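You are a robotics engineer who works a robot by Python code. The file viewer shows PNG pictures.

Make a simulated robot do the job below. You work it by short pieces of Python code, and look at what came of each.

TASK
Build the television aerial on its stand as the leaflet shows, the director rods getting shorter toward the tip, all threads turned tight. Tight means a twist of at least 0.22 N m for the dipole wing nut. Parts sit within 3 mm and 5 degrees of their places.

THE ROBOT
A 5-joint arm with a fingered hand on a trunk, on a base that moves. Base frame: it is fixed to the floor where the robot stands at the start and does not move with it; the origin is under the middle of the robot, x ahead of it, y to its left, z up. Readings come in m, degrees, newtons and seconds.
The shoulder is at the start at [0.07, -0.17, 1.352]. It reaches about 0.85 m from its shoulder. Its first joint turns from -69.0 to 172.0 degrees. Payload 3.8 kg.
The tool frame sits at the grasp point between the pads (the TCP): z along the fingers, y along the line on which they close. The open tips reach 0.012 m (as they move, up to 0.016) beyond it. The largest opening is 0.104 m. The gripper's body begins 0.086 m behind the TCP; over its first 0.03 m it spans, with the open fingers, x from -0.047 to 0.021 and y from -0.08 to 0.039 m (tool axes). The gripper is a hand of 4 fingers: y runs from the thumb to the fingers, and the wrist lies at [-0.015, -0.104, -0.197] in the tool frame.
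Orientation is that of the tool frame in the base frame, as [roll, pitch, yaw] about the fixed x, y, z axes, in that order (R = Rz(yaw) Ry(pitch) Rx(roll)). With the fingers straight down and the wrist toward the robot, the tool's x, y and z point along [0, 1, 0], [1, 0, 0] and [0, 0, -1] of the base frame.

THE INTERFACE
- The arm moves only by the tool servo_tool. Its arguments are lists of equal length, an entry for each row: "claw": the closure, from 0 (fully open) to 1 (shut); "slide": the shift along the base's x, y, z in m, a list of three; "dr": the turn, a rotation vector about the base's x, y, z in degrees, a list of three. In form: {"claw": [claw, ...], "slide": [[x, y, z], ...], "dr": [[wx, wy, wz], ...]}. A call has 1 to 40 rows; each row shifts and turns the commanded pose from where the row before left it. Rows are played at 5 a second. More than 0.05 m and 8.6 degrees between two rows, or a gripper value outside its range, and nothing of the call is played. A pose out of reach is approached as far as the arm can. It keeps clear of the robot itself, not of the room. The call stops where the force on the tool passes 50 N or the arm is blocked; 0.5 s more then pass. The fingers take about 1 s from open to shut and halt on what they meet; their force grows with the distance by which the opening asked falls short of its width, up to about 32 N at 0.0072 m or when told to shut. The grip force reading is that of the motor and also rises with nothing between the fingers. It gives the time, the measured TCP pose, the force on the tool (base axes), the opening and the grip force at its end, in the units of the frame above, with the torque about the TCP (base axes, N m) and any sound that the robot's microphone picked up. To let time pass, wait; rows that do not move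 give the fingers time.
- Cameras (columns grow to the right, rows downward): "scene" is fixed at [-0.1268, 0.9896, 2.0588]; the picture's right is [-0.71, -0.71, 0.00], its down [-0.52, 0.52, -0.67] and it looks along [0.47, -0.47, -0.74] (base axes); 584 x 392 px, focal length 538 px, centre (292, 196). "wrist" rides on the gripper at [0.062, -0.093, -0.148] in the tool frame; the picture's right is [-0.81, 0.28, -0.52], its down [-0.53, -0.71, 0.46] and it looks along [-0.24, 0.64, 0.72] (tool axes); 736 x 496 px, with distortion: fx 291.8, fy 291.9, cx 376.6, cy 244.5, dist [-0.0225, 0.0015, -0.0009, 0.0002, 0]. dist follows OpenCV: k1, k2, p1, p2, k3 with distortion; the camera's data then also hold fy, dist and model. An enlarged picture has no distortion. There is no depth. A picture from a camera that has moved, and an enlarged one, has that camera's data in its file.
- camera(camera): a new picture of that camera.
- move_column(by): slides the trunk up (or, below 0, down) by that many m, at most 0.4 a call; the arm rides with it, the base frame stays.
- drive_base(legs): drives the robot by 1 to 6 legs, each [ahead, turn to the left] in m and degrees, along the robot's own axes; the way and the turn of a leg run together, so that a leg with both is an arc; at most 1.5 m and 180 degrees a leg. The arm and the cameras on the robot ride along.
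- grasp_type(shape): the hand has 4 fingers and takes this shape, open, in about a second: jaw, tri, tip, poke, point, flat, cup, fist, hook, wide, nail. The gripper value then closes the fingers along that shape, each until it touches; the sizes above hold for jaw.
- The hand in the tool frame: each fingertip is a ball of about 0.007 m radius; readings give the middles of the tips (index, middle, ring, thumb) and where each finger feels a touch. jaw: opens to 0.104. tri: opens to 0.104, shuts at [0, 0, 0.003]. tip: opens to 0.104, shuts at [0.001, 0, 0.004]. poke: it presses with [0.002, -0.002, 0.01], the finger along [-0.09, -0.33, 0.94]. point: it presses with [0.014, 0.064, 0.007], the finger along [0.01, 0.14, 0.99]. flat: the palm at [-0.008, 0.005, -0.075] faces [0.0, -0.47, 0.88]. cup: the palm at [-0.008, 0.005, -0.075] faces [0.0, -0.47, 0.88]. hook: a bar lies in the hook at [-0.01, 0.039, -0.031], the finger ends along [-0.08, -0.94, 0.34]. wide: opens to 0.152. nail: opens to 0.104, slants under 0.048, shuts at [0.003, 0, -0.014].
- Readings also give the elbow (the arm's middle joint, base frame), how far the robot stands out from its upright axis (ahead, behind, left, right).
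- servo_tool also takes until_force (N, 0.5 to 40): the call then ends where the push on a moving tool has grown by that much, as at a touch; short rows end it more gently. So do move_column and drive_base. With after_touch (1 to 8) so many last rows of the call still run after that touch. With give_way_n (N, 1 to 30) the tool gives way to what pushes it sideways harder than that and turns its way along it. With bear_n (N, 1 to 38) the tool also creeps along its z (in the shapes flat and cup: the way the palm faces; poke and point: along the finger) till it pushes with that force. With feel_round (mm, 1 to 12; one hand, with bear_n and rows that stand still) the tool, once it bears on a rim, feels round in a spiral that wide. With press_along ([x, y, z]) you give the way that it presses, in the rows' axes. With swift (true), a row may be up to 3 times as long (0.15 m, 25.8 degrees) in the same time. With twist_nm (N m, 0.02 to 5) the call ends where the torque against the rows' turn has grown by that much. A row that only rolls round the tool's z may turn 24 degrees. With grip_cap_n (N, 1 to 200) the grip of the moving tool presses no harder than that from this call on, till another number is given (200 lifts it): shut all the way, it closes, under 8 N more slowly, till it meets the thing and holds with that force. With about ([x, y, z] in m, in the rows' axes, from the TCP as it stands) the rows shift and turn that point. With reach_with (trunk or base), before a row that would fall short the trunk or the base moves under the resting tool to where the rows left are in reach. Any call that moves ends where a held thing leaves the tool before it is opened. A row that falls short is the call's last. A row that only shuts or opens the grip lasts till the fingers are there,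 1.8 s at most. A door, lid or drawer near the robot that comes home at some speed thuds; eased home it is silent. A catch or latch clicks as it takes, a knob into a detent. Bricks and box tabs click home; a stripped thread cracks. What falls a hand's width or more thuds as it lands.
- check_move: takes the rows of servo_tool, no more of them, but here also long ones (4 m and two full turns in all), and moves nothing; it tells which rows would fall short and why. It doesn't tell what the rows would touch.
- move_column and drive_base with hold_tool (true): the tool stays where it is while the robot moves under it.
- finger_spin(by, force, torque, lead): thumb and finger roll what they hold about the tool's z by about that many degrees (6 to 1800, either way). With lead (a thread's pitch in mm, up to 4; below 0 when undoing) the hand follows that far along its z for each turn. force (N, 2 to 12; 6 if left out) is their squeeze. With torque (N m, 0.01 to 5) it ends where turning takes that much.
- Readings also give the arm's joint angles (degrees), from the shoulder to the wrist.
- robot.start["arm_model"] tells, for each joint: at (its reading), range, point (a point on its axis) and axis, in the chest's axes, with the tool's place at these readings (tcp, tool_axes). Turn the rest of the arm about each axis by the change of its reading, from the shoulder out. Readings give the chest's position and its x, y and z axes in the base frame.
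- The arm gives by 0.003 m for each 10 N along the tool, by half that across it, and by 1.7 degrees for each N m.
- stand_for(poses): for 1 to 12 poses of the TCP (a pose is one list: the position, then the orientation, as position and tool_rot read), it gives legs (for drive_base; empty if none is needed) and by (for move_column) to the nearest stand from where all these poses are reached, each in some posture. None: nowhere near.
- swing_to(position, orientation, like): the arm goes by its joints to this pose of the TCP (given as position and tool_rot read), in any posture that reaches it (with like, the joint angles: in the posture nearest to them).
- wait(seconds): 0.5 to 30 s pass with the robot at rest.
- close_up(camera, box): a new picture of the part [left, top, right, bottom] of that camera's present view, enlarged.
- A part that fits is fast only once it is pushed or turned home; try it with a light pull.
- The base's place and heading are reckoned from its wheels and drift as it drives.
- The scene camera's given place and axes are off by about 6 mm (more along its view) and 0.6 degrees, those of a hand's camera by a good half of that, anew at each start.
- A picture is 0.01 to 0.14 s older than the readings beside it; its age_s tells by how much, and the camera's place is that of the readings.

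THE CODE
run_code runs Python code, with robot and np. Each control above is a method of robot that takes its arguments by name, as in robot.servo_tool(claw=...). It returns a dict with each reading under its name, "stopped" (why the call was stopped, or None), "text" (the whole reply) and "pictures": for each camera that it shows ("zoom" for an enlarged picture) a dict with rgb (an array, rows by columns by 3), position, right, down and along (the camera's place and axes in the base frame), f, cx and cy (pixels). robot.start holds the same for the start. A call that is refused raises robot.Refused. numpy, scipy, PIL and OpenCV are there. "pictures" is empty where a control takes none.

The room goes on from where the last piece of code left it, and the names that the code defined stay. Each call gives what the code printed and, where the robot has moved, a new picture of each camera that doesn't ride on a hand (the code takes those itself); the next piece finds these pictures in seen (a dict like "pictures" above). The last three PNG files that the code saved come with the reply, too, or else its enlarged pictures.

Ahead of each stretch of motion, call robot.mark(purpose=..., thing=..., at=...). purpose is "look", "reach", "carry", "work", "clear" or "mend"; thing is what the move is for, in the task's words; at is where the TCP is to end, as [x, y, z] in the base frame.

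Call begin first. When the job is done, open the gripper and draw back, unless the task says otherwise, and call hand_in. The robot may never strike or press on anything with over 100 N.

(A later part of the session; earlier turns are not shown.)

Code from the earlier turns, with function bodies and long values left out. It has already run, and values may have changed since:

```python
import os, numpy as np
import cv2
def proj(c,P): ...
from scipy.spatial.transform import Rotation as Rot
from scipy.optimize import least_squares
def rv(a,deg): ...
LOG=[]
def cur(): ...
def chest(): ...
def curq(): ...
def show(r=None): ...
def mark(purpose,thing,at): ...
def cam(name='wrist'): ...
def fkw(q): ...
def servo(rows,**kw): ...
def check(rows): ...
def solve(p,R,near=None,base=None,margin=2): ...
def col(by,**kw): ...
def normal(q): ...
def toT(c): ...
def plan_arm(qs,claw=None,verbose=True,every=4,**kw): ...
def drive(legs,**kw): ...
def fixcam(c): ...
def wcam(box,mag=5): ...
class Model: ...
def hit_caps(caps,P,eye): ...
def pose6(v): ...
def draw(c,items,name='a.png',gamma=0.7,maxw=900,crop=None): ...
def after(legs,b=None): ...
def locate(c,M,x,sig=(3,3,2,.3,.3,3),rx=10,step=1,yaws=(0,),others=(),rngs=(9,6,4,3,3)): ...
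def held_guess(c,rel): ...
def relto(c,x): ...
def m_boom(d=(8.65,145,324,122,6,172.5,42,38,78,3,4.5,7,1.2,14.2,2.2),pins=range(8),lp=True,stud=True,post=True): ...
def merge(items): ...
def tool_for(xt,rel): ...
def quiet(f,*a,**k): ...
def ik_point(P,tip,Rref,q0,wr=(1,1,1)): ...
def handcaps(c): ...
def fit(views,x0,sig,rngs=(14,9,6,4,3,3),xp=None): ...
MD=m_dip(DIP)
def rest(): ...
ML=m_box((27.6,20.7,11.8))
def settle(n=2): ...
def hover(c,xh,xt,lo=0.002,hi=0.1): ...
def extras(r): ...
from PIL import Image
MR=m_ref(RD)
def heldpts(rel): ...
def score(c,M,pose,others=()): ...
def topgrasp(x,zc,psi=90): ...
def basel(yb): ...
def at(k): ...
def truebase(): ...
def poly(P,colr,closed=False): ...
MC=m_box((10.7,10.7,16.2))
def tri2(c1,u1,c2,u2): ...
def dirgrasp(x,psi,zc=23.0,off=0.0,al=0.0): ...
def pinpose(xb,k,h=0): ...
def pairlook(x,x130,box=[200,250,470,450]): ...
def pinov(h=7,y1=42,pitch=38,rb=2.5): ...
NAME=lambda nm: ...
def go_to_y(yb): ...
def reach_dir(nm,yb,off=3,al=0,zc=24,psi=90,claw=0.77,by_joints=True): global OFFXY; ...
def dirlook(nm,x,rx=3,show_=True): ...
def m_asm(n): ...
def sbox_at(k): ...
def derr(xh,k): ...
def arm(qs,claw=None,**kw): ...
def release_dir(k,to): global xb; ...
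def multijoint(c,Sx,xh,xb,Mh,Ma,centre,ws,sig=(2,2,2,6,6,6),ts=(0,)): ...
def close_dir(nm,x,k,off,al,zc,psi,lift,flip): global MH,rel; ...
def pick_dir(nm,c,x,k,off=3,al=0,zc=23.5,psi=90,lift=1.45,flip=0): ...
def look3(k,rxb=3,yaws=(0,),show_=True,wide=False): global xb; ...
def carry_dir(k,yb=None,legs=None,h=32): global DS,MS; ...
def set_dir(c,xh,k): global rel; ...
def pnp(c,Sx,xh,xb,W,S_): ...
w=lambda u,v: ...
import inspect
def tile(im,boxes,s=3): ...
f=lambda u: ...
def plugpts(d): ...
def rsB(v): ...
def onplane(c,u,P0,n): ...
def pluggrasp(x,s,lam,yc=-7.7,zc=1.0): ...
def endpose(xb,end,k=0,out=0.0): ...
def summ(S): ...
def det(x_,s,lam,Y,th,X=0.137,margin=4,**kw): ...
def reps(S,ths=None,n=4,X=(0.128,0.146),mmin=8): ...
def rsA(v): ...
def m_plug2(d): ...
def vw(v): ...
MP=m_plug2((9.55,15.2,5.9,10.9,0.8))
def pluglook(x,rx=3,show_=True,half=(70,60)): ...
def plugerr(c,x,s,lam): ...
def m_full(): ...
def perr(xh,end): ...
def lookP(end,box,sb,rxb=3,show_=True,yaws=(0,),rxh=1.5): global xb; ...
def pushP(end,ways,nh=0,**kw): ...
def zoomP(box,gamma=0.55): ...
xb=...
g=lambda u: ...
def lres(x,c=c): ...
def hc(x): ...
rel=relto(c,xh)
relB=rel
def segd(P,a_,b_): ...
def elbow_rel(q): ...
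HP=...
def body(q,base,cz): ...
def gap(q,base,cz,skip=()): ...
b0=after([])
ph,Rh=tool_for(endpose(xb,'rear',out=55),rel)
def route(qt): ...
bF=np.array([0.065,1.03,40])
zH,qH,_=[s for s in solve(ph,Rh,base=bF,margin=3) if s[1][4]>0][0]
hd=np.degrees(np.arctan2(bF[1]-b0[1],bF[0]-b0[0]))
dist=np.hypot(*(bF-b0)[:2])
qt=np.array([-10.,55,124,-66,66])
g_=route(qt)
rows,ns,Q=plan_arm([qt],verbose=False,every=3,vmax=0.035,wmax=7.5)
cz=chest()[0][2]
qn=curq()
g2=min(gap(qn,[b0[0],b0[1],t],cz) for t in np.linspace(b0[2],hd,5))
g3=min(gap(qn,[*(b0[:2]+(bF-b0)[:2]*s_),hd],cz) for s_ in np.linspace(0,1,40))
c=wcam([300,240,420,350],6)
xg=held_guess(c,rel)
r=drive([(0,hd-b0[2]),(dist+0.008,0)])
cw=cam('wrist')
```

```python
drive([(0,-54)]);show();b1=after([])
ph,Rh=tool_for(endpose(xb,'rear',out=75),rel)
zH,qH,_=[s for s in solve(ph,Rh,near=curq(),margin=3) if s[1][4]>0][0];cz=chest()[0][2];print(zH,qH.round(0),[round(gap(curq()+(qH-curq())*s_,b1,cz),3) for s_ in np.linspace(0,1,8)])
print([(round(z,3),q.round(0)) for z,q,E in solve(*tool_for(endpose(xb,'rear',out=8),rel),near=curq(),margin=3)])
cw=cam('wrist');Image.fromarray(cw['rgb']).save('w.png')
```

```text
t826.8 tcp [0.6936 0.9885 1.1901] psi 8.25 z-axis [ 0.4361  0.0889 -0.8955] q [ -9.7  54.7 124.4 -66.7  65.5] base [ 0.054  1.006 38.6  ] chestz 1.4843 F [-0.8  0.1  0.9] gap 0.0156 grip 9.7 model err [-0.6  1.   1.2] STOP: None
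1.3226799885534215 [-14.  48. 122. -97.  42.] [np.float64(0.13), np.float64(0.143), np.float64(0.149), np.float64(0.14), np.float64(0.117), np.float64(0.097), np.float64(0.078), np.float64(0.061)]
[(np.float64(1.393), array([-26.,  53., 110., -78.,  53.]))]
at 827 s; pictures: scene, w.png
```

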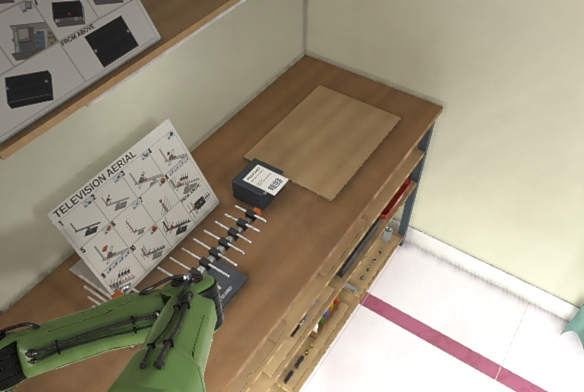

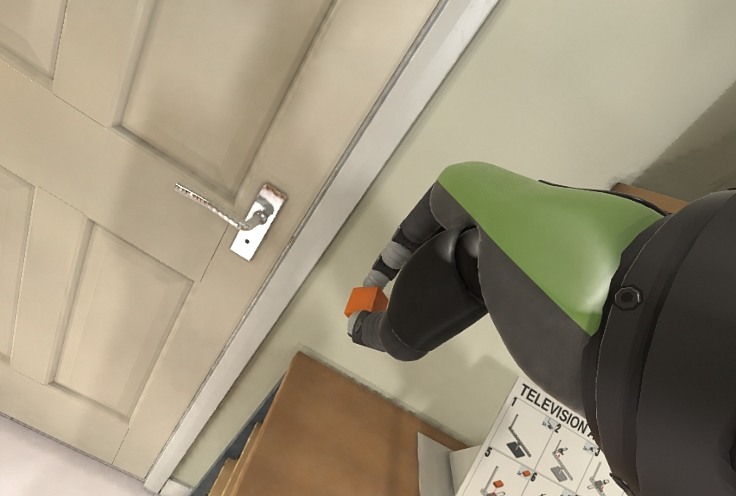

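```python
ph,Rh=tool_for(endpose(xb,'rear',out=65),rel)
zH,qH,_=[s for s in solve(ph,Rh,near=curq(),margin=3) if s[1][4]>0][0]
rows,ns,Q=plan_arm([qH],verbose=False,every=3,vmax=0.03,wmax=7.5);print(zH,qH.round(0),len(rows['claw']),ns,gap(qH,b1,cz));assert ns==0
r=servo(rows);settle(1);show();print('out of reach' in r['text'])
cw=fixcam(toT(cam('wrist'))) if False else wcam([200,150,600,490],2)
def m_rear():
    M=merge([(m_boom(d=(8.65,145.6,324,122,6,172.5,42,38,78,2.4,4.2,6.3,1.2,14.2,2.2),pins=[],stud=False,post=False),(0,0,0)),(MD,(0.5,50,0)),(ML,(0.3,49.8,20.2))]+[(MR,(0,122,40*k)) for k in range(4)])
    return M
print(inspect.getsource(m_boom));
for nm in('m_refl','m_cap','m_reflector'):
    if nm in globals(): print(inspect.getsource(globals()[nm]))
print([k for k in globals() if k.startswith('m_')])
draw(cw,[(m_rear(),pose6(xb),())],maxw=1000)
```

```text
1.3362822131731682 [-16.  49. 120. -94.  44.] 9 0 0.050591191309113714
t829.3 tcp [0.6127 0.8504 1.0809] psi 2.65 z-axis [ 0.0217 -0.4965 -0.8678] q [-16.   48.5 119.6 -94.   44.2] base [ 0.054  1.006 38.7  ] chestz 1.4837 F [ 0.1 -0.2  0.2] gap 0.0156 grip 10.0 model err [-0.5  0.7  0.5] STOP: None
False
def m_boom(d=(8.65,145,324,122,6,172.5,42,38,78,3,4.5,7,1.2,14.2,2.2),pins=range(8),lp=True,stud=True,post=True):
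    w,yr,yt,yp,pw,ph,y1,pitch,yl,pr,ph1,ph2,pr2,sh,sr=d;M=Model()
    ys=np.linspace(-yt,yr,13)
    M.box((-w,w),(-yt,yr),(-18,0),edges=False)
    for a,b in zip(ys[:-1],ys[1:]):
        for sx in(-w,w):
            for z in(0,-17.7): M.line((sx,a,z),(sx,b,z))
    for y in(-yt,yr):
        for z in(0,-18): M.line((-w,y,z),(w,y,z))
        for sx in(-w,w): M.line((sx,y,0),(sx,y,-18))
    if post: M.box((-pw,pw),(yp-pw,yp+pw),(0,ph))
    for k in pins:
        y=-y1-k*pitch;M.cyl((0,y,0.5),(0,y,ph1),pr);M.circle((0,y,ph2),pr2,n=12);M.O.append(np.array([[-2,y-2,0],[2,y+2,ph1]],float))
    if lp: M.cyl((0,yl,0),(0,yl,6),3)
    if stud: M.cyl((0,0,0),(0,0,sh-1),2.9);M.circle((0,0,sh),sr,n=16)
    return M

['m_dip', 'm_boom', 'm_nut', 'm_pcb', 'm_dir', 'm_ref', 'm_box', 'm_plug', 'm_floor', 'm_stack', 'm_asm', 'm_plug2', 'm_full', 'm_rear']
at 829 s; pictures: scene, a.png
```

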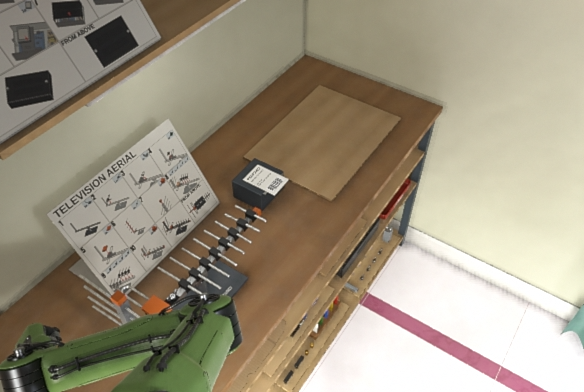

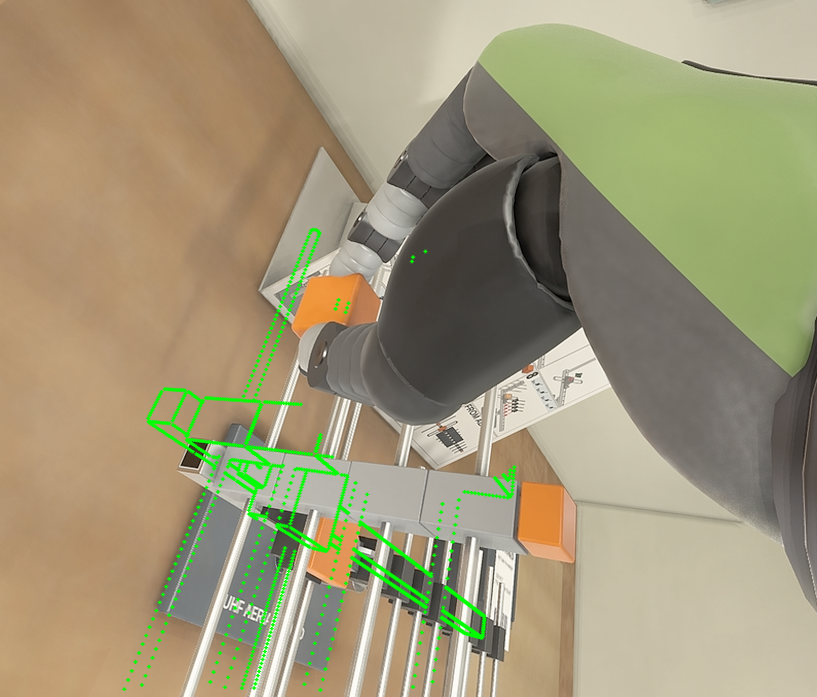

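```python
print(np.array(MC.O).round(1))
cR=wcam([270,330,500,450],5);print(cR['rgb'].shape)
Image.fromarray((255*(cR['rgb']/255.)**0.8).astype(np.uint8)).save('a.png')
```

```text
[[[-10.7 -10.7   0. ]
  [ 10.7  10.7  16.2]]]
(614, 1162, 3)
at 829 s; pictures: a.png
```

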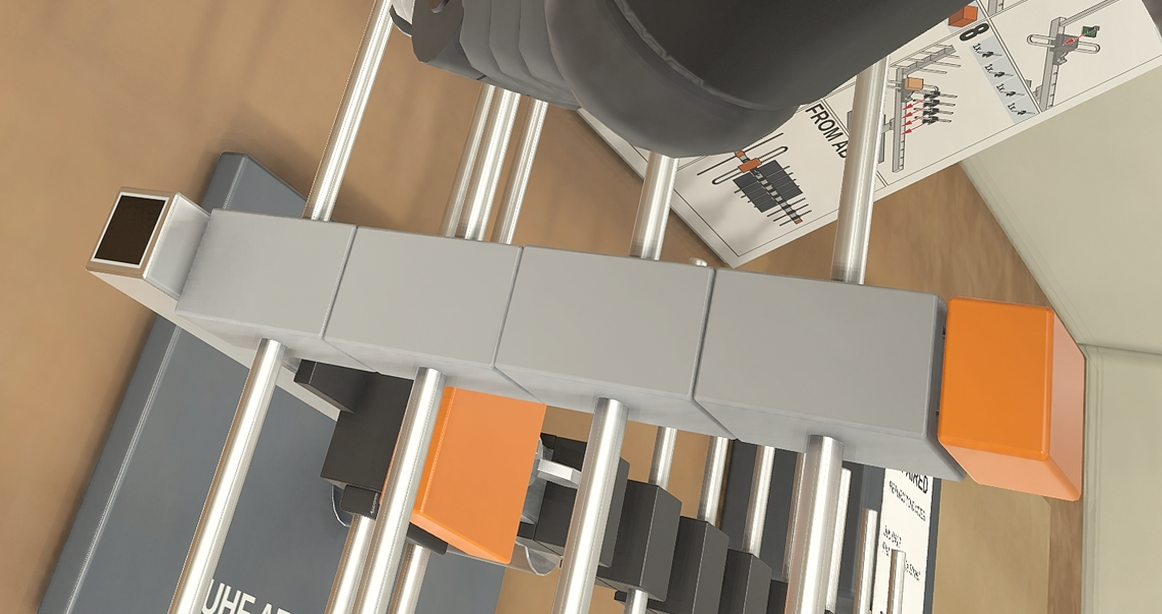

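```python
WR=[((9,145.6,0),(178,192)),((-9,145.6,0),(143,279)),((-9,145.6,-18),(85,270)),((9,145.6,-18),(120,187))]+[((11,133,40*k),u) for k,u in enumerate([(212,210),(357,226),(523,247),(714,269),(937,295)])]+[((-11,133,40*k),u) for k,u in enumerate([(175,313),(323,338),(494,366),(693,399),(926,437)])]+[((-11,111,160),(962,480))]
def rsR(x):
    P_,R_=pose6(x);return np.concatenate([proj(cR,P_+R_@np.array(p)/1000)-u for p,u in WR])
s=least_squares(lambda x:np.r_[rsR(x)/2,x[3]/.3,x[4]/.3,(x[5]-3.9)/3],xb);print(s.x.round(2),rsR(s.x).round(0))
def m_rear():
    B_=m_boom(d=(8.75,145.6,324,122,6,172.5,42,38,78,2.4,4.2,6.3,1.2,14.2,2.2),pins=[],stud=False,post=False,lp=False)
    B_.E=[e for e in B_.E if min(e[0][1],e[1][1])>60]
    for (p,q_) in[((7,-2),(7,-16)),((7,-16),(-7,-16)),((-7,-16),(-7,-2)),((-7,-2),(7,-2))]: B_.line((p[0],145.9,p[1]),(q_[0],145.9,q_[1]))
    R_=Model();R_.box((-10.85,10.85),(-10.85,10.85),(0,40))
    for sx in(1,-1): R_.cyl((sx*12,0,20),(sx*130,0,20),2.9);R_.O.append(np.array([sorted((sx*11,sx*130)),[-3,3],[17,23]],float).T)
    return merge([(B_,(0,0,0)),(MD,(0.5,50,0)),(ML,(0.3,49.8,20.2))]+[(R_,(0,122,40*k)) for k in range(4)])
MRr=m_rear();cR2=wcam([265,330,500,494],5)
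xr=locate(cR2,MRr,s.x,sig=(3,3,2,.3,.3,1.5),rx=0,rngs=(9,7,5,4,3,3));draw(cR2,[(MRr,pose6(xr),())],maxw=1200)
print('rear end was',endpose(xb,'rear')[:3].round(1),'is',endpose(xr,'rear')[:3].round(1))
```

```text
[616.92 593.88 933.46   0.32   0.32   4.1 ] [ 1.  1. -0.  1. -3.  1. -1. -0.  4. -2.  3. -1.  2. -3.  1. -2. -1. -2. -0.  0.  0.  0. -1.  1. -2.  1. -2.  2.  1.  2.]
fit [617.33 594.99 934.42   0.21   0.12   4.25] sd [0.11 0.26 0.27 0.07 0.03 0.06] n 974 inl 0.84 med 0.60px
rear end was [615.4 774.3 928.6] is [606.6 739.6 926. ]
at 829 s; pictures: a.png
```

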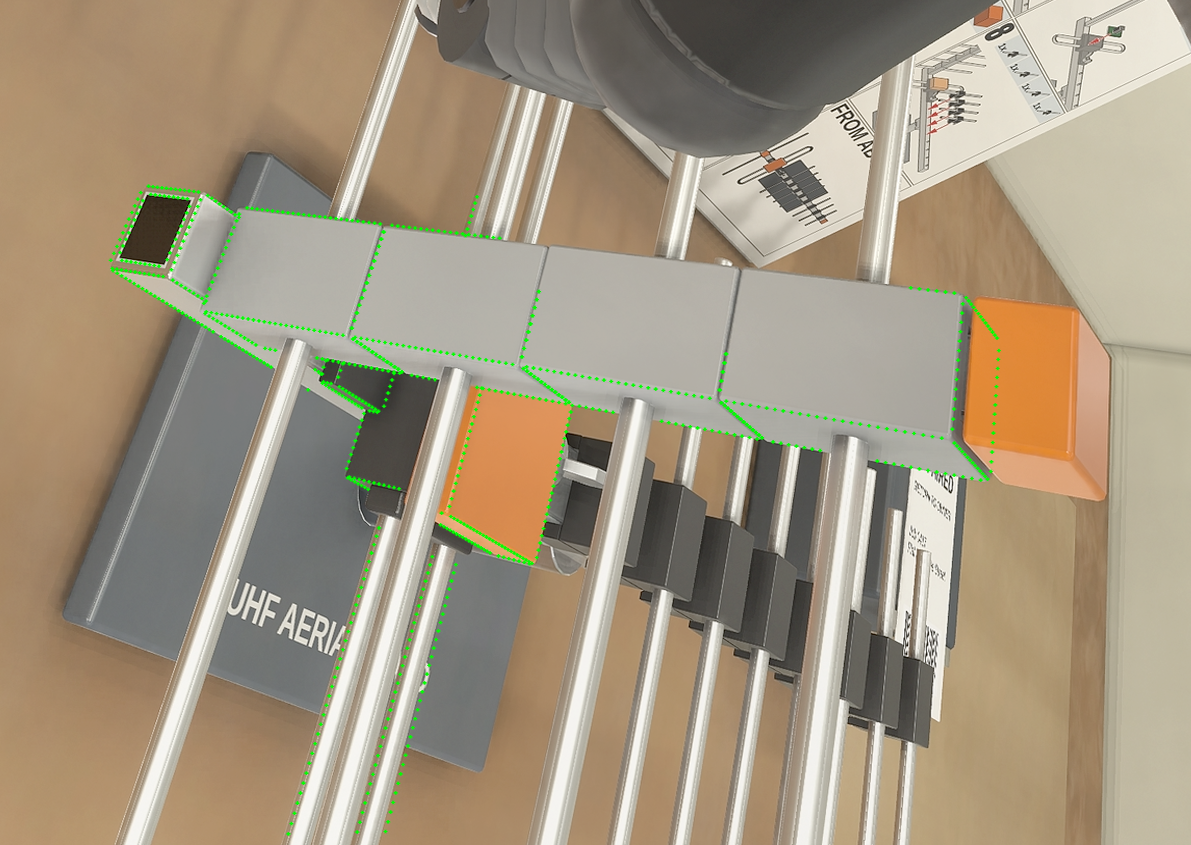

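```python
xb=xr.copy();MP2=m_plug2((9.5,15.2,5.9,10.9,0.8))
def heldP(c,rel,ymid=None,sig=(1,1,1.5,1.5,1.5)):
    t=np.array(LOG[-1]['fingertips'])*1000;ymid=(t[0,1]+t[3,1])/2 if ymid is None else ymid
    h0=(rel[0]+rel[1]@[0,-0.0077,0])*1000;p,R=c['tool']
    def po(v):
        Rr=rel[1]@Rot.from_rotvec(np.radians(v[2:5])).as_matrix();h=np.array([h0[0]+v[0],ymid,h0[2]+v[1]])/1000;return p+R@(h-Rr@[0,-0.0077,0]),R@Rr
    v,sd,info=fit(lambda v:[(c,MP2,po(v),())],np.zeros(5),sig,rngs=(9,7,5,4,3,3));P_,R_=po(v);print('held',v.round(2),'ymid %.1f'%ymid,info)
    return np.r_[P_*1000,Rot.from_matrix(R_).as_euler('xyz',degrees=True)]
print([round(1000*(l_['fingertips'][0][1]+l_['fingertips'][3][1])/2,1) for l_ in LOG[-8:]])
c=wcam([320,260,410,345],6);xh=heldP(c,relB);im=draw(c,[(MP2,pose6(xh),())],name=None);Image.fromarray(im).resize((im.shape[1]*2,im.shape[0]*2),Image.BICUBIC).save('a.png')
rel=relto(c,xh);print(hc(xh) if False else ((rel[0]+rel[1]@[0,-0.0077,0])*1000).round(2))
for o_ in(30,15,0):
    print(o_,[(round(z,3),q.round(0),normal(q)[0].round(2)) for z,q,E in solve(*tool_for(endpose(xb,'rear',out=o_),rel),near=curq(),margin=3)])
```

```text
[0.4, -2.0, -2.0, -2.3, -1.7, -1.7, -1.7, -1.7]
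held [ 0.39 -0.04 -0.53 -0.43 -0.12] ymid -1.7 n 53 inl 0.94 med 0.43px
[ 0.59 -1.65  7.32]
30 [(np.float64(1.391), array([-31.,  56., 112., -77.,  58.]), array([ 0.33, -0.5 ,  0.8 ,  4.53,  7.09, -0.22]))]
15 [(np.float64(1.4), array([-33.,  57., 109., -73.,  60.]), array([ 0.37, -0.43,  0.82,  4.37,  7.61, -0.58]))]
0 [(np.float64(1.408), array([-35.,  59., 107., -70.,  62.]), array([ 0.41, -0.37,  0.84,  4.17,  8.13, -0.98]))]
at 829 s; pictures: a.png
```

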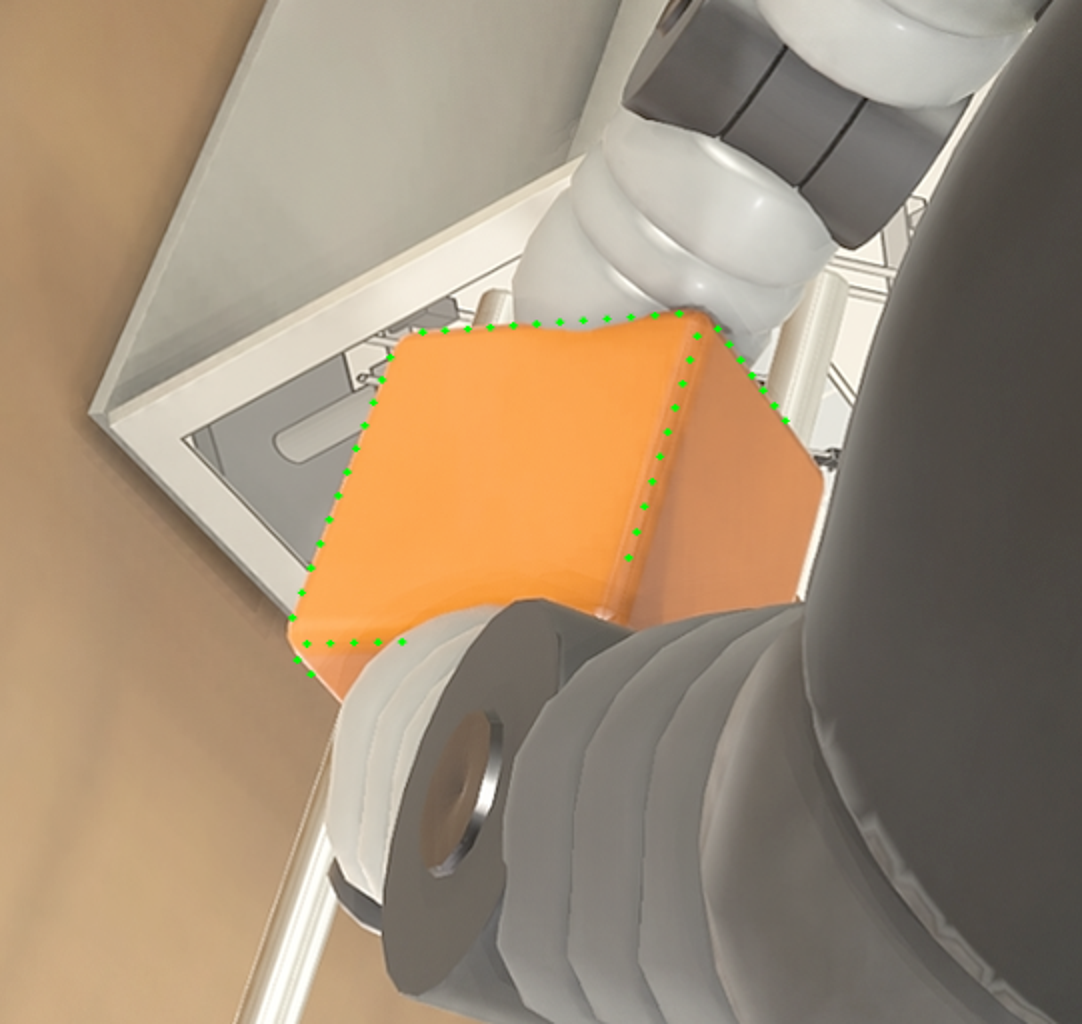

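```python
xt=endpose(xb,'rear',out=18);pt,Rt=tool_for(xt,rel);z,q,E=solve(pt,Rt,near=curq(),margin=3)[0]
Pb,Rb=pose6(xb);RODS=np.array([Pb+Rb@np.array([x_,122,z_])/1000 for x_ in np.linspace(-130,130,53) for z_ in(20,60,100,140)]+[Pb+Rb@np.array([x_,133,z_])/1000 for x_ in(-11,0,11) for z_ in range(0,180,5)])
def gapR(q,cz):
    P,r_=body(q,after([]),cz);d=np.linalg.norm(P[:,None]-RODS[None],axis=2).min(1)-r_;return round(d[:len(HP)].min(),3),round(d[len(HP):].min(),3)
print([gapR(curq()+(q-curq())*s_,chest()[0][2]) for s_ in(0,.5,1)],[gapR(q,z+h_) for h_ in(.04,0)])
z0_,q0_,_=solve(*tool_for(endpose(xb,'rear',out=-3),rel),near=q,margin=3)[0];print('at the seat',gapR(q0_,z0_))
rows,ns,Q=plan_arm([q],verbose=False,every=3,vmax=0.022,wmax=5);assert ns==0
r=servo(rows);print('out of reach' in r['text']);col(pt[2]+0.04-cur()[0][2]);settle(2);show()
def lookR(box=(250,270,480,470),rx=5,show_=True,sz=2.):
    global xb,rel
    c=wcam(list(box),5);xh=heldP(c,rel,ymid=-1.8)
    xb=locate(c,MRr,xb,sig=(3,3,sz,.25,.25,.7),rx=rx,step=1,others=[(MP2,pose6(xh))],rngs=(12,9,7,5,4,3,3))
    a,t,w=perr(xh,'rear');print('shoulder',a.round(2),'end',t.round(2),'rot',w.round(1))
    if show_: draw(c,[(MRr,pose6(xb),[(MP2,pose6(xh))]),(MP2,pose6(xh),())],maxw=1100)
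    return c,xh
c,xh=lookR()
```

```text
[(np.float64(0.099), np.float64(0.163)), (np.float64(0.058), np.float64(0.153)), (np.float64(0.016), np.float64(0.126))] [(np.float64(0.016), np.float64(0.092)), (np.float64(0.017), np.float64(0.062))]
at the seat (np.float64(0.007), np.float64(0.055))
False
t832.3 tcp [0.6064 0.7672 0.9733] psi 3.25 z-axis [ 0.0376 -0.5017 -0.8642] q [-32.6  57.4 109.6 -73.3  59.7] base [ 0.054  1.006 38.7  ] chestz 1.4382 F [ 0.  -0.4  0. ] gap 0.0156 grip 9.6 model err [ 0.5  0.7 -1. ] STOP: None
held [ 0.08 -0.28  0.1  -0.3   0.18] ymid -1.8 n 54 inl 0.89 med 0.34px
fit [618.07 593.97 935.03   0.23   0.06   4.4 ] sd [0.18 0.49 0.18 0.17 0.16 0.14] n 297 inl 0.85 med 0.28px
shoulder [ -2.16 -19.1   40.08] end [-2.2 -8.2 40.1] rot [ 0.1 -0.2  0.2]
at 832 s; pictures: scene, a.png
```

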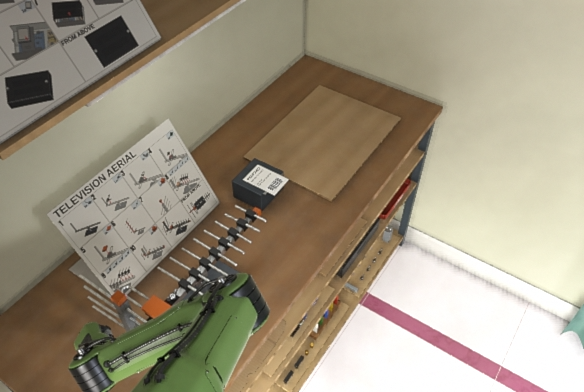

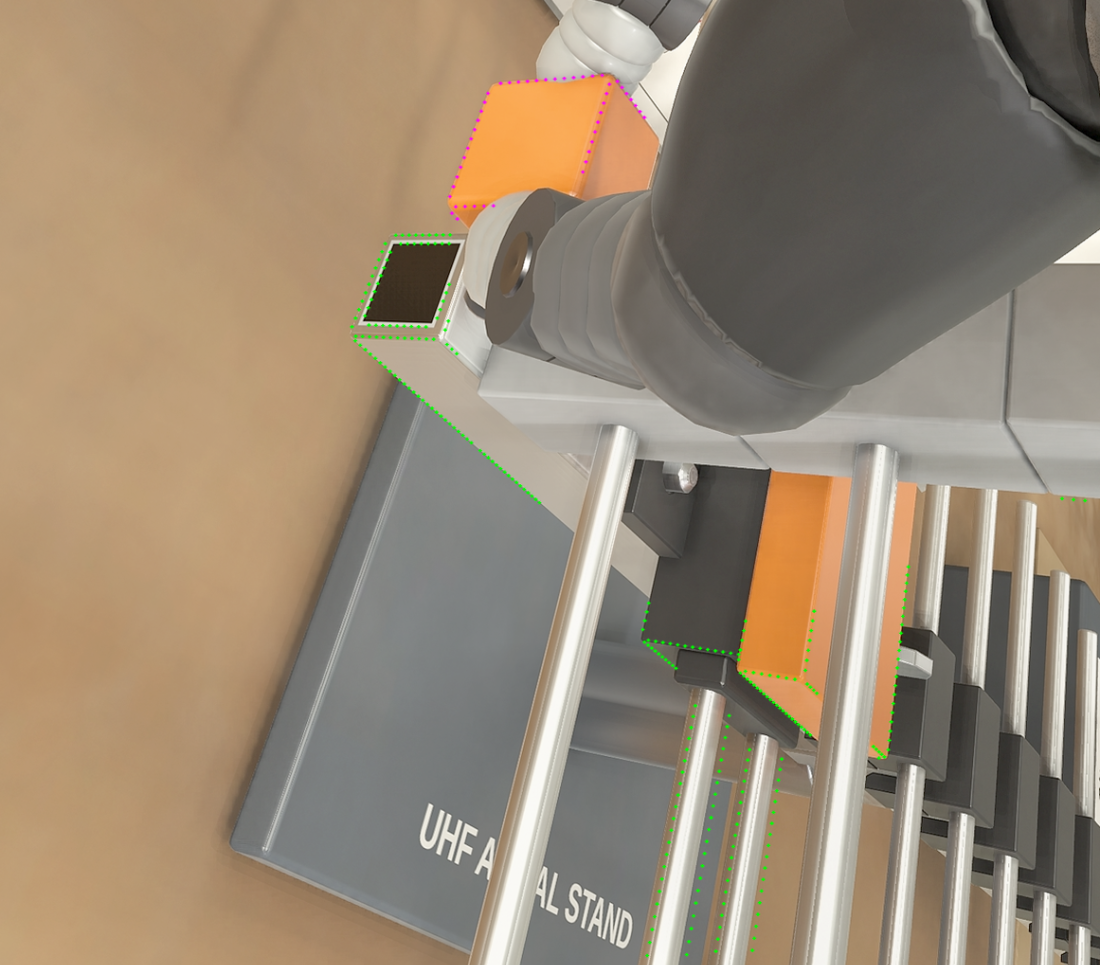

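```python
print(c['rgb'].shape, endpose(xb,'rear')[:3].round(1))
```

```text
(1019, 1161, 3) [606.9 738.6 926.6]
at 832 s; pictures: none, as the robot has not moved
```

```python
poly=np.array([(460,262),(467,222),(488,196),(540,183),(590,196),(647,186),(655,130),(686,40),(708,0),(760,-120),(1500,-400),(1500,0),(1104,196),(1003,290),(863,390),(823,425),(750,441),(688,427),(643,397),(549,368),(487,350),(459,307)])*c['rgb'].shape[1]/1100
PR=np.array([c['tool'][1].T@(c['along']+c['right']*(u[0]-c['cx'])/c['f']+c['down']*(u[1]-c['cy'])/c['f']) for u in poly])
if '_handcaps' not in globals(): _handcaps=handcaps;_hit_caps=hit_caps
def handcaps(c): return None if 'mask' in c else _handcaps(c)
def hit_caps(C_,P,eye): return np.zeros(len(P),bool) if C_ is None else _hit_caps(C_,P,eye)
def masked(c):
    uv=proj(c,c['position']+0.2*PR@c['tool'][1].T);m=np.zeros(c['rgb'].shape[:2],np.uint8);cv2.fillPoly(m,[uv.round().astype(np.int32)],1);c=dict(c);c['mask']=m>0;return c
def lookR(box=(250,255,500,470),rx=3,show_=True,sz=2.):
    global xb,rel
    c=masked(wcam(list(box),5));xh=heldP(c,rel,ymid=-1.8)
    xb=locate(c,MRr,xb,sig=(3,3,sz,.25,.25,.7),rx=rx,step=1,others=[(MP2,pose6(xh))],rngs=(9,7,5,4,3,3))
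    a,t,w=perr(xh,'rear');print('rear',endpose(xb,'rear')[:3].round(1),'shoulder',a.round(2),'end',t.round(2),'rot',w.round(1))
    if show_: draw(c,[(MRr,pose6(xb),[(MP2,pose6(xh))]),(MP2,pose6(xh),())],maxw=1200)
    return c,xh
c,xh=lookR()
```

```text
held [ 0.03 -0.23  0.14 -0.38 -0.12] ymid -1.8 n 57 inl 0.88 med 0.35px
fit [617.85 594.41 935.37  -0.03   0.07   4.27] sd [0.12 0.18 0.13 0.05 0.04 0.06] n 671 inl 0.87 med 0.42px
rear [607.  739.  926.3] shoulder [ -1.93 -18.45  40.45] end [-1.93 -7.55 40.43] rot [-0.1 -0.3  0. ]
at 832 s; pictures: a.png
```

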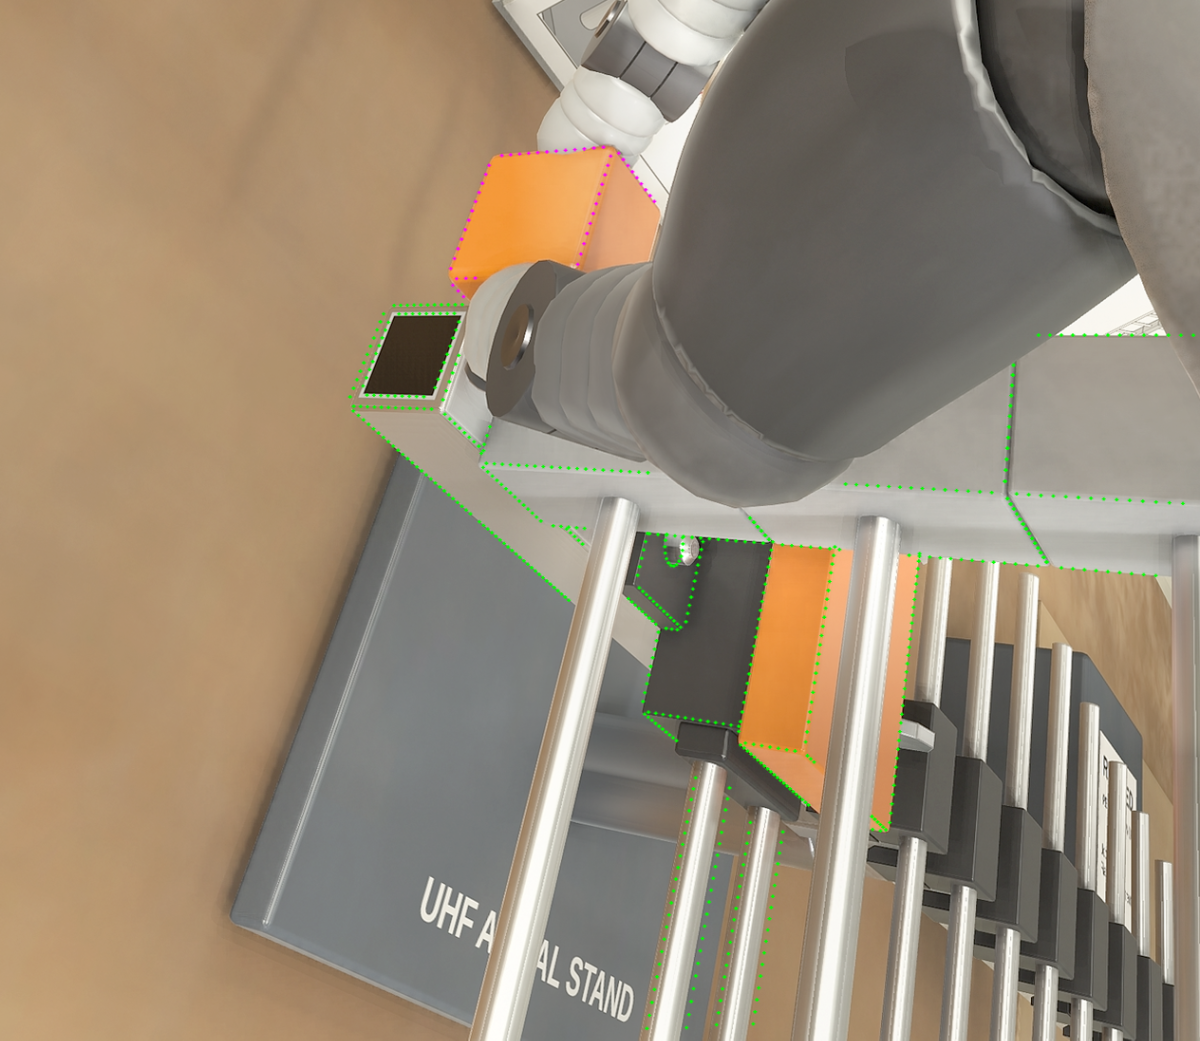

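```python
rel=relto(c,xh);hover(c,xh,endpose(xb,'rear',out=15));show();extras(LOG[-1]) if 'text' in LOG[-1] else None
c,xh=lookR(box=(290,245,520,450))
```

```text
goto d [ -1.7  -3.6 -40.5] rot [-0.1  -0.3  -0.04] dz 2.1 pre 0.0 resid 0.00 q [-34.  59. 110. -73.  61.] every row is in reach
t834.5 tcp [0.6044 0.7626 0.9326] psi 3.40 z-axis [ 0.0429 -0.5014 -0.8641] q [-34.   58.5 109.9 -72.9  61.3] base [ 0.054  1.006 38.7  ] chestz 1.3976 F [-0.3  0.2  0. ] gap 0.0156 grip 10.0 model err [ 0.1  0.1 -0.4] STOP: None
held [ 0.09 -0.03 -0.36 -0.27 -0.47] ymid -1.8 n 61 inl 0.87 med 0.41px
fit [618.45 594.   936.49  -0.04  -0.01   4.13] sd [0.14 0.64 0.17 0.06 0.1  0.11] n 475 inl 0.84 med 0.53px
rear [608.  738.6 927.4] shoulder [  0.44 -15.    -0.68] end [ 0.5  -4.1  -0.77] rot [-0.5 -0.4 -0.3]
at 835 s; pictures: scene, a.png
```

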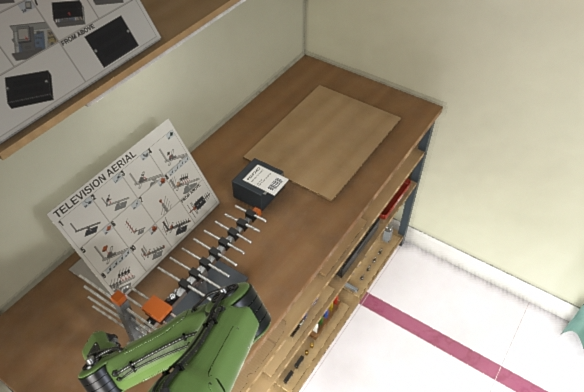

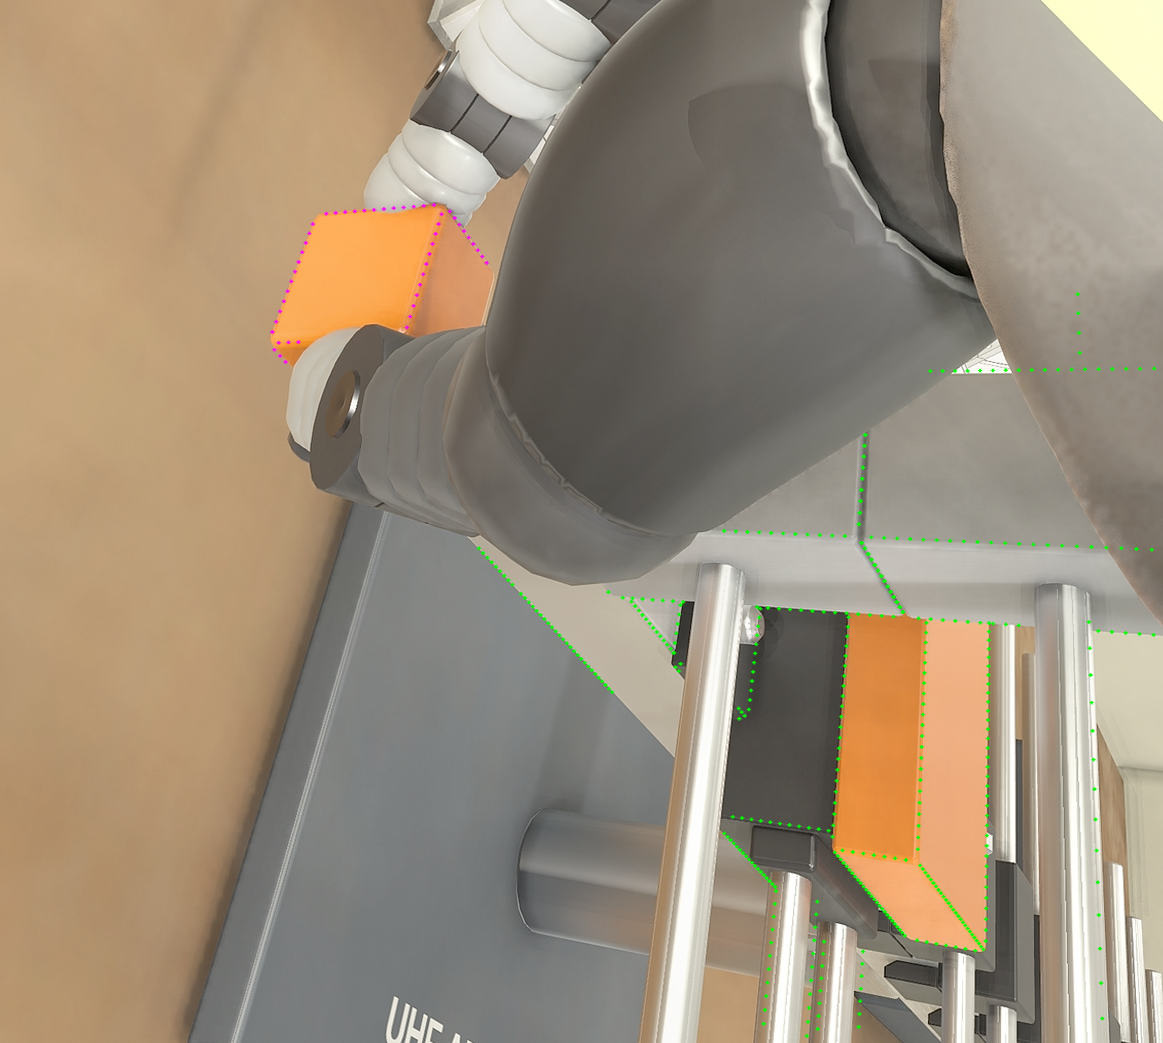

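```python
rel=relto(c,xh);mark('work','end plug for the rear',tool_for(endpose(xb,'rear'),rel)[0])
rows=pushP('rear',[(-0.3,2*(i+1),0.5) for i in range(6)]);print(check(rows))
r=servo(rows,until_force=6);show();extras(r)
c,xh=lookR(box=(290,245,500,450))
```

```text
orientation drift [0.3 0.5 0.1] tip lands [-0.3 12.   0.5]
every row is in reach
t836.0 tcp [0.6054 0.7587 0.9338] psi 3.36 z-axis [ 0.044  -0.5059 -0.8615] q [-34.8  59.4 109.8 -72.6  62.3] base [ 0.054  1.006 38.6  ] chestz 1.3976 F [0.2 0.9 0.9] gap 0.0135 grip 9.5 model err [-0.5 -0.3 -0.1] STOP: stopped in row 5: the force on the tool changed by as much as was asked; the commanded pose now lies on the row's line, as far along as the tool got
['ft_torque: [0.0, 0.02, -0.02]', 'touch: [[0.0007, 0.0079, 0.0034], -, -, [0.0002, -0.0121, 0.0018]]', "joints allow a turn about the tool's z of: [0.0, 0.0]"]
held [ 0.83  0.07 -2.22  0.23  0.55] ymid -1.8 n 62 inl 0.56 med 1.18px
fit [618.04 594.02 936.67   0.05  -0.01   4.23] sd [0.13 0.64 0.17 0.07 0.1  0.11] n 435 inl 0.84 med 0.55px
rear [607.4 738.6 927.8] shoulder [ -0.02 -10.64  -0.37] end [-0.04  0.25 -0.8 ] rot [-2.3 -0.   0.1]
at 836 s; pictures: scene, a.png
```

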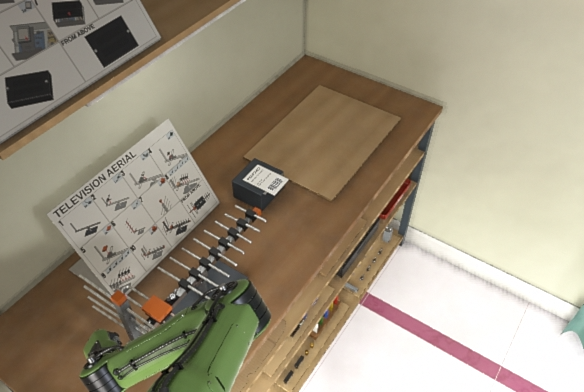

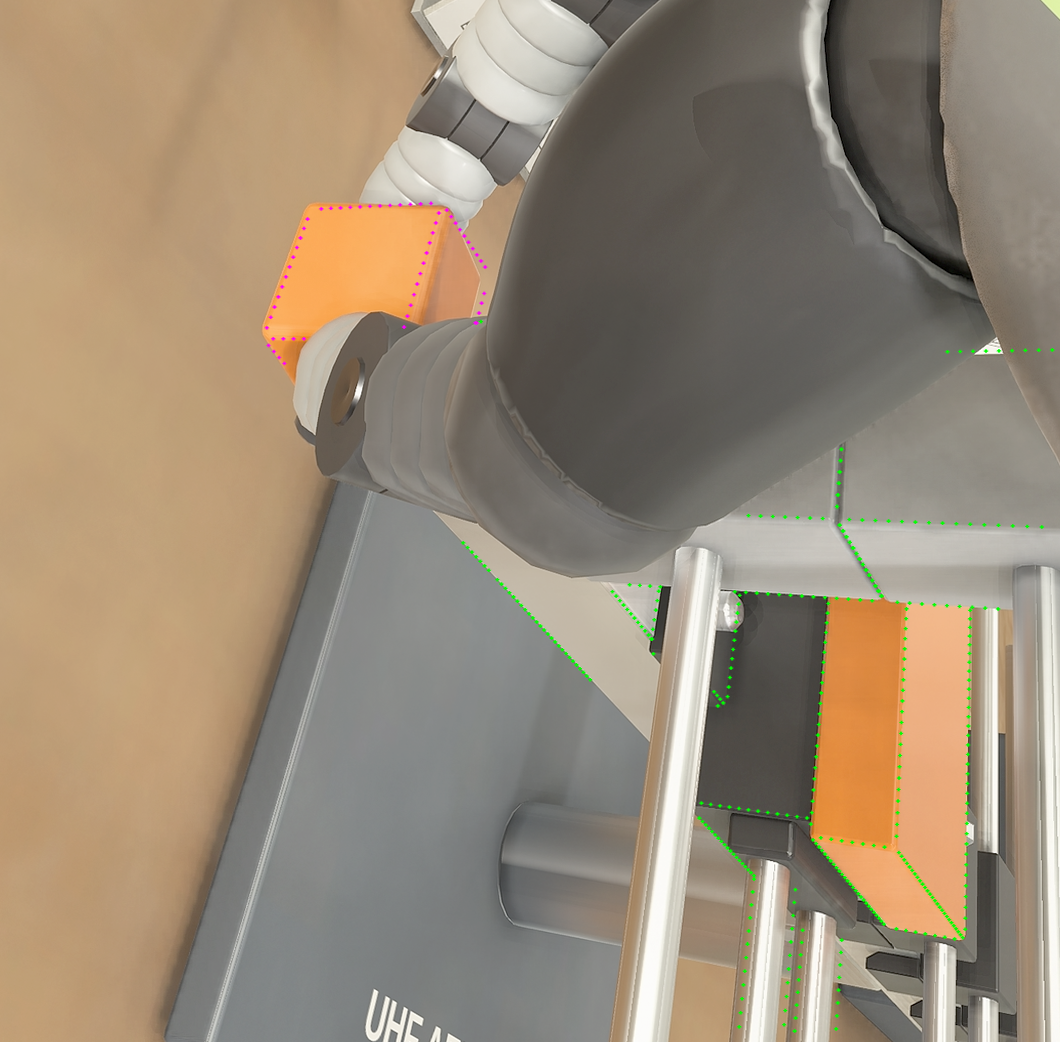

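```python
print(LOG[-1]['fingertips'],LOG[-1]['touch'])
cz_=masked(wcam([320,260,410,345],6));res=[]
t=np.array(LOG[-1]['fingertips'])*1000;ym=(t[0,1]+t[3,1])/2
for rx_ in(0,-4,-8,-12):
  for dx_ in(0,1.5):
    Rr=rel[1]@rv([1,0,0],rx_);h_=rel[0]+rel[1]@[0,-0.0077,0]+[dx_/1000,0,0];r2=(h_-Rr@[0,-0.0077,0],Rr)
    x_=quiet(heldP,cz_,r2,ymid=ym,sig=(2,2,5,3,3));res.append((score(cz_,MP2,pose6(x_),()),x_));a,t_,w=perr(x_,'rear');print(rx_,dx_,round(res[-1][0]),a.round(1),t_.round(1),w.round(1))
xh=max(res,key=lambda r_:r_[0])[1]
im=draw(cz_,[(MP2,pose6(xh),())],name=None,gamma=1.0);Image.fromarray(im).resize((im.shape[1]*2,im.shape[0]*2),Image.BICUBIC).save('a.png')
```

```text
[[0.0011, 0.0109, 0.0037], [-0.0079, -0.0024, -0.0591], [-0.0243, -0.0042, -0.0646], [0.0002, -0.014, 0.0022]] [[0.0007, 0.0079, 0.0034], None, None, [0.0002, -0.0121, 0.0018]]
0 0 47 [ -0.4 -10.4  -1.9] [-0.6  0.4 -3.2] [-6.7 -1.1  1.1]
0 1.5 45 [ -0.3 -10.8  -1.7] [-0.4  0.1 -3.1] [-7.  -1.   0.4]
-4 0 46 [ -0.3 -10.8  -2.2] [-0.4 -0.1 -4.2] [-10.5  -1.2   0.4]
-4 1.5 44 [ -0.3 -10.7  -1.8] [-0.4  0.1 -3.2] [-7.2 -0.8  0.4]
-8 0 38 [ -0.3 -10.8  -2.3] [-0.4 -0.2 -4.7] [-12.8  -2.9   0.7]
-8 1.5 50 [ -0.1 -10.8  -2.2] [ 0.1 -0.1 -4.1] [-10.4  -1.5  -0.9]
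-12 0 44 [ -0.1 -10.8  -2.2] [ 0.1 -0.2 -4.6] [-12.9  -2.4  -0.9]
-12 1.5 50 [ -0.1 -10.8  -2.2] [ 0.  -0.1 -4.2] [-10.5  -1.5  -0.8]
at 836 s; pictures: a.png
```

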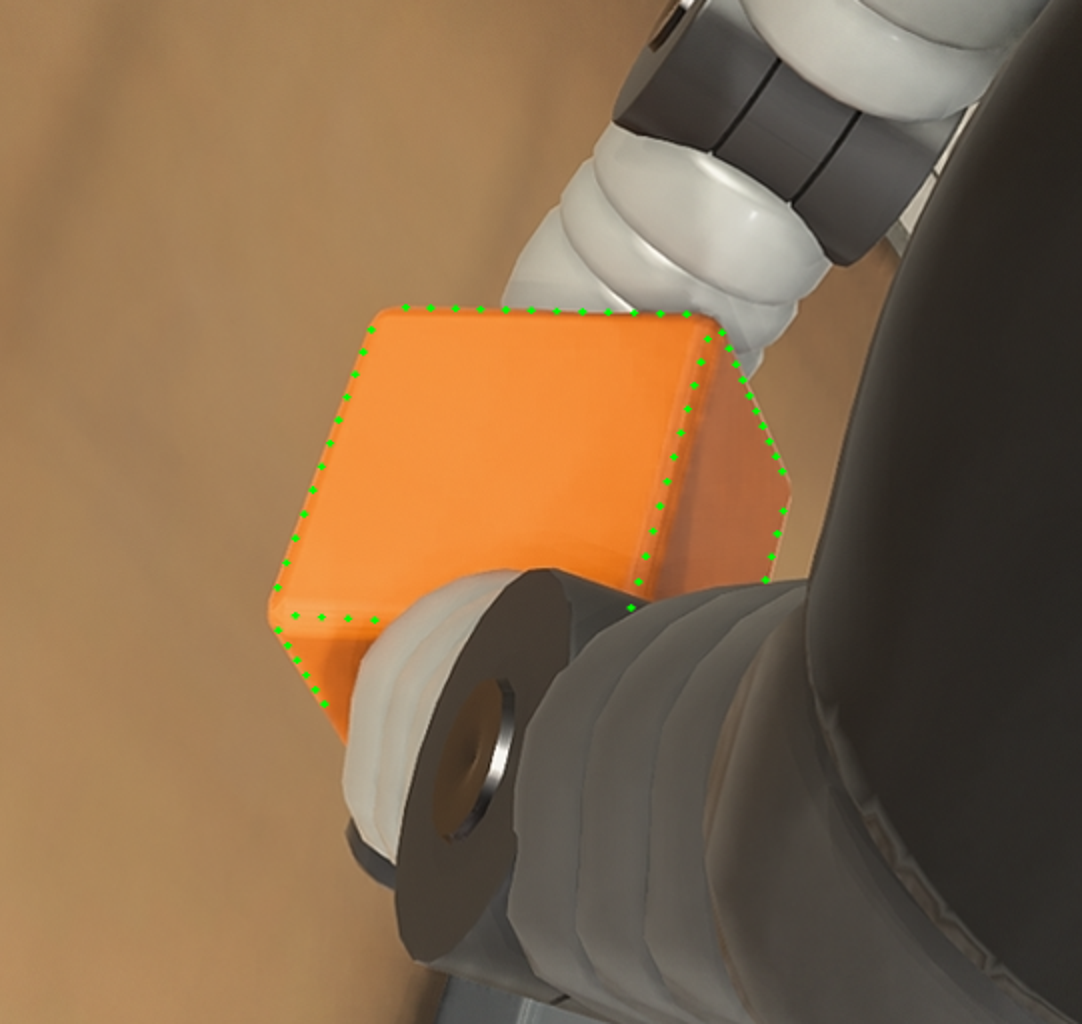

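```python
rel=relto(cz_,xh);t=np.array(LOG[-1]['fingertips']);pc=rel[1].T@((t[0]+t[3])/2-rel[0])*1000;print('pinch centre in plug axes',pc.round(1))
for o_ in(25,15,0):
    print(o_,[(round(z,3),q.round(0),gapR(q,z)) for z,q,E in solve(*tool_for(endpose(xb,'rear',out=o_),rel),near=curq(),margin=3)])
print(chest()[0],curq())
```

```text
pinch centre in plug axes [ 0.2 -9.8  4.4]
25 [(np.float64(1.318), array([-32.,  65., 122., -92.,  57.]), (np.float64(0.022), np.float64(0.05)))]
15 [(np.float64(1.326), array([-34.,  66., 120., -90.,  59.]), (np.float64(0.013), np.float64(0.051)))]
0 [(np.float64(1.337), array([-37.,  68., 118., -86.,  62.]), (np.float64(0.004), np.float64(0.049)))]
[0.0514 1.0025 1.3976] [-34.8  59.4 109.8 -72.6  62.3]
at 836 s; pictures: none, as the robot has not moved
```

```python
xt=endpose(xb,'rear',out=16.5);pt,Rt=tool_for(xt,rel);z,q,E=solve(pt,Rt,near=curq(),margin=3)[0]
Re=pose6(xt)[1];p0,R0=fkw(curq());qb=ik_point(p0-Re[:,1]*0.008,np.zeros(3),R0,curq())
rows,ns,Q=plan_arm([qb,q],verbose=False,every=2,vmax=0.015,wmax=3.5);assert ns==0
Pe=pose6(endpose(xb,'rear'))[0];print([(Re.T@(fkw(x_)[0]+fkw(x_)[1]@(rel[0]+rel[1]@[0,.0109,.006])-Pe)*1000).round(0).tolist() for x_ in Q])
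mark('mend','end plug for the rear',pt)
r=servo(rows);print('out of reach' in r['text']);col(pt[2]+0.036-cur()[0][2]);settle(2);show()
t=np.array(LOG[-1]['fingertips'])*1000;print(t[[0,3]],LOG[-1]['touch'])
c,xh=lookR(box=(250,255,480,470),rx=5)
```

```text
[[3.0, 2.0, 1.0], [2.0, -3.0, 0.0], [3.0, -6.0, 1.0], [5.0, -5.0, 4.0], [8.0, -5.0, 8.0], [10.0, -5.0, 15.0], [10.0, -6.0, 24.0], [9.0, -6.0, 37.0], [6.0, -6.0, 51.0], [3.0, -6.0, 66.0], [-0.0, -6.0, 79.0]]
False
t840.0 tcp [0.6079 0.7649 0.9739] psi 4.56 z-axis [ 0.0908 -0.6505 -0.7541] q [-34.3  66.3 120.5 -89.8  59.6] base [ 0.054  1.006 38.7  ] chestz 1.3620 F [ 0.3 -0.7 -0.5] gap 0.0123 grip 10.1 model err [ 0.6 -1.5 -1.6] STOP: None
[[  1.1  10.9   3.7]
 [  0.  -15.5   3.5]] [[0.0009, 0.0063, 0.004], None, None, [0.0009, -0.0129, 0.0026]]
held [ 0.08  1.52 -1.43 -1.04  0.22] ymid -1.8 n 63 inl 0.84 med 0.80px
fit [617.41 594.76 935.44   0.26   0.07   4.33] sd [0.11 0.19 0.11 0.05 0.05 0.06] n 732 inl 0.82 med 0.55px
rear [606.4 739.4 927.1] shoulder [ -3.21 -13.91  36.92] end [-3.22 -3.01 36.69] rot [-1.2 -0.7  0.1]
at 840 s; pictures: scene, a.png
```

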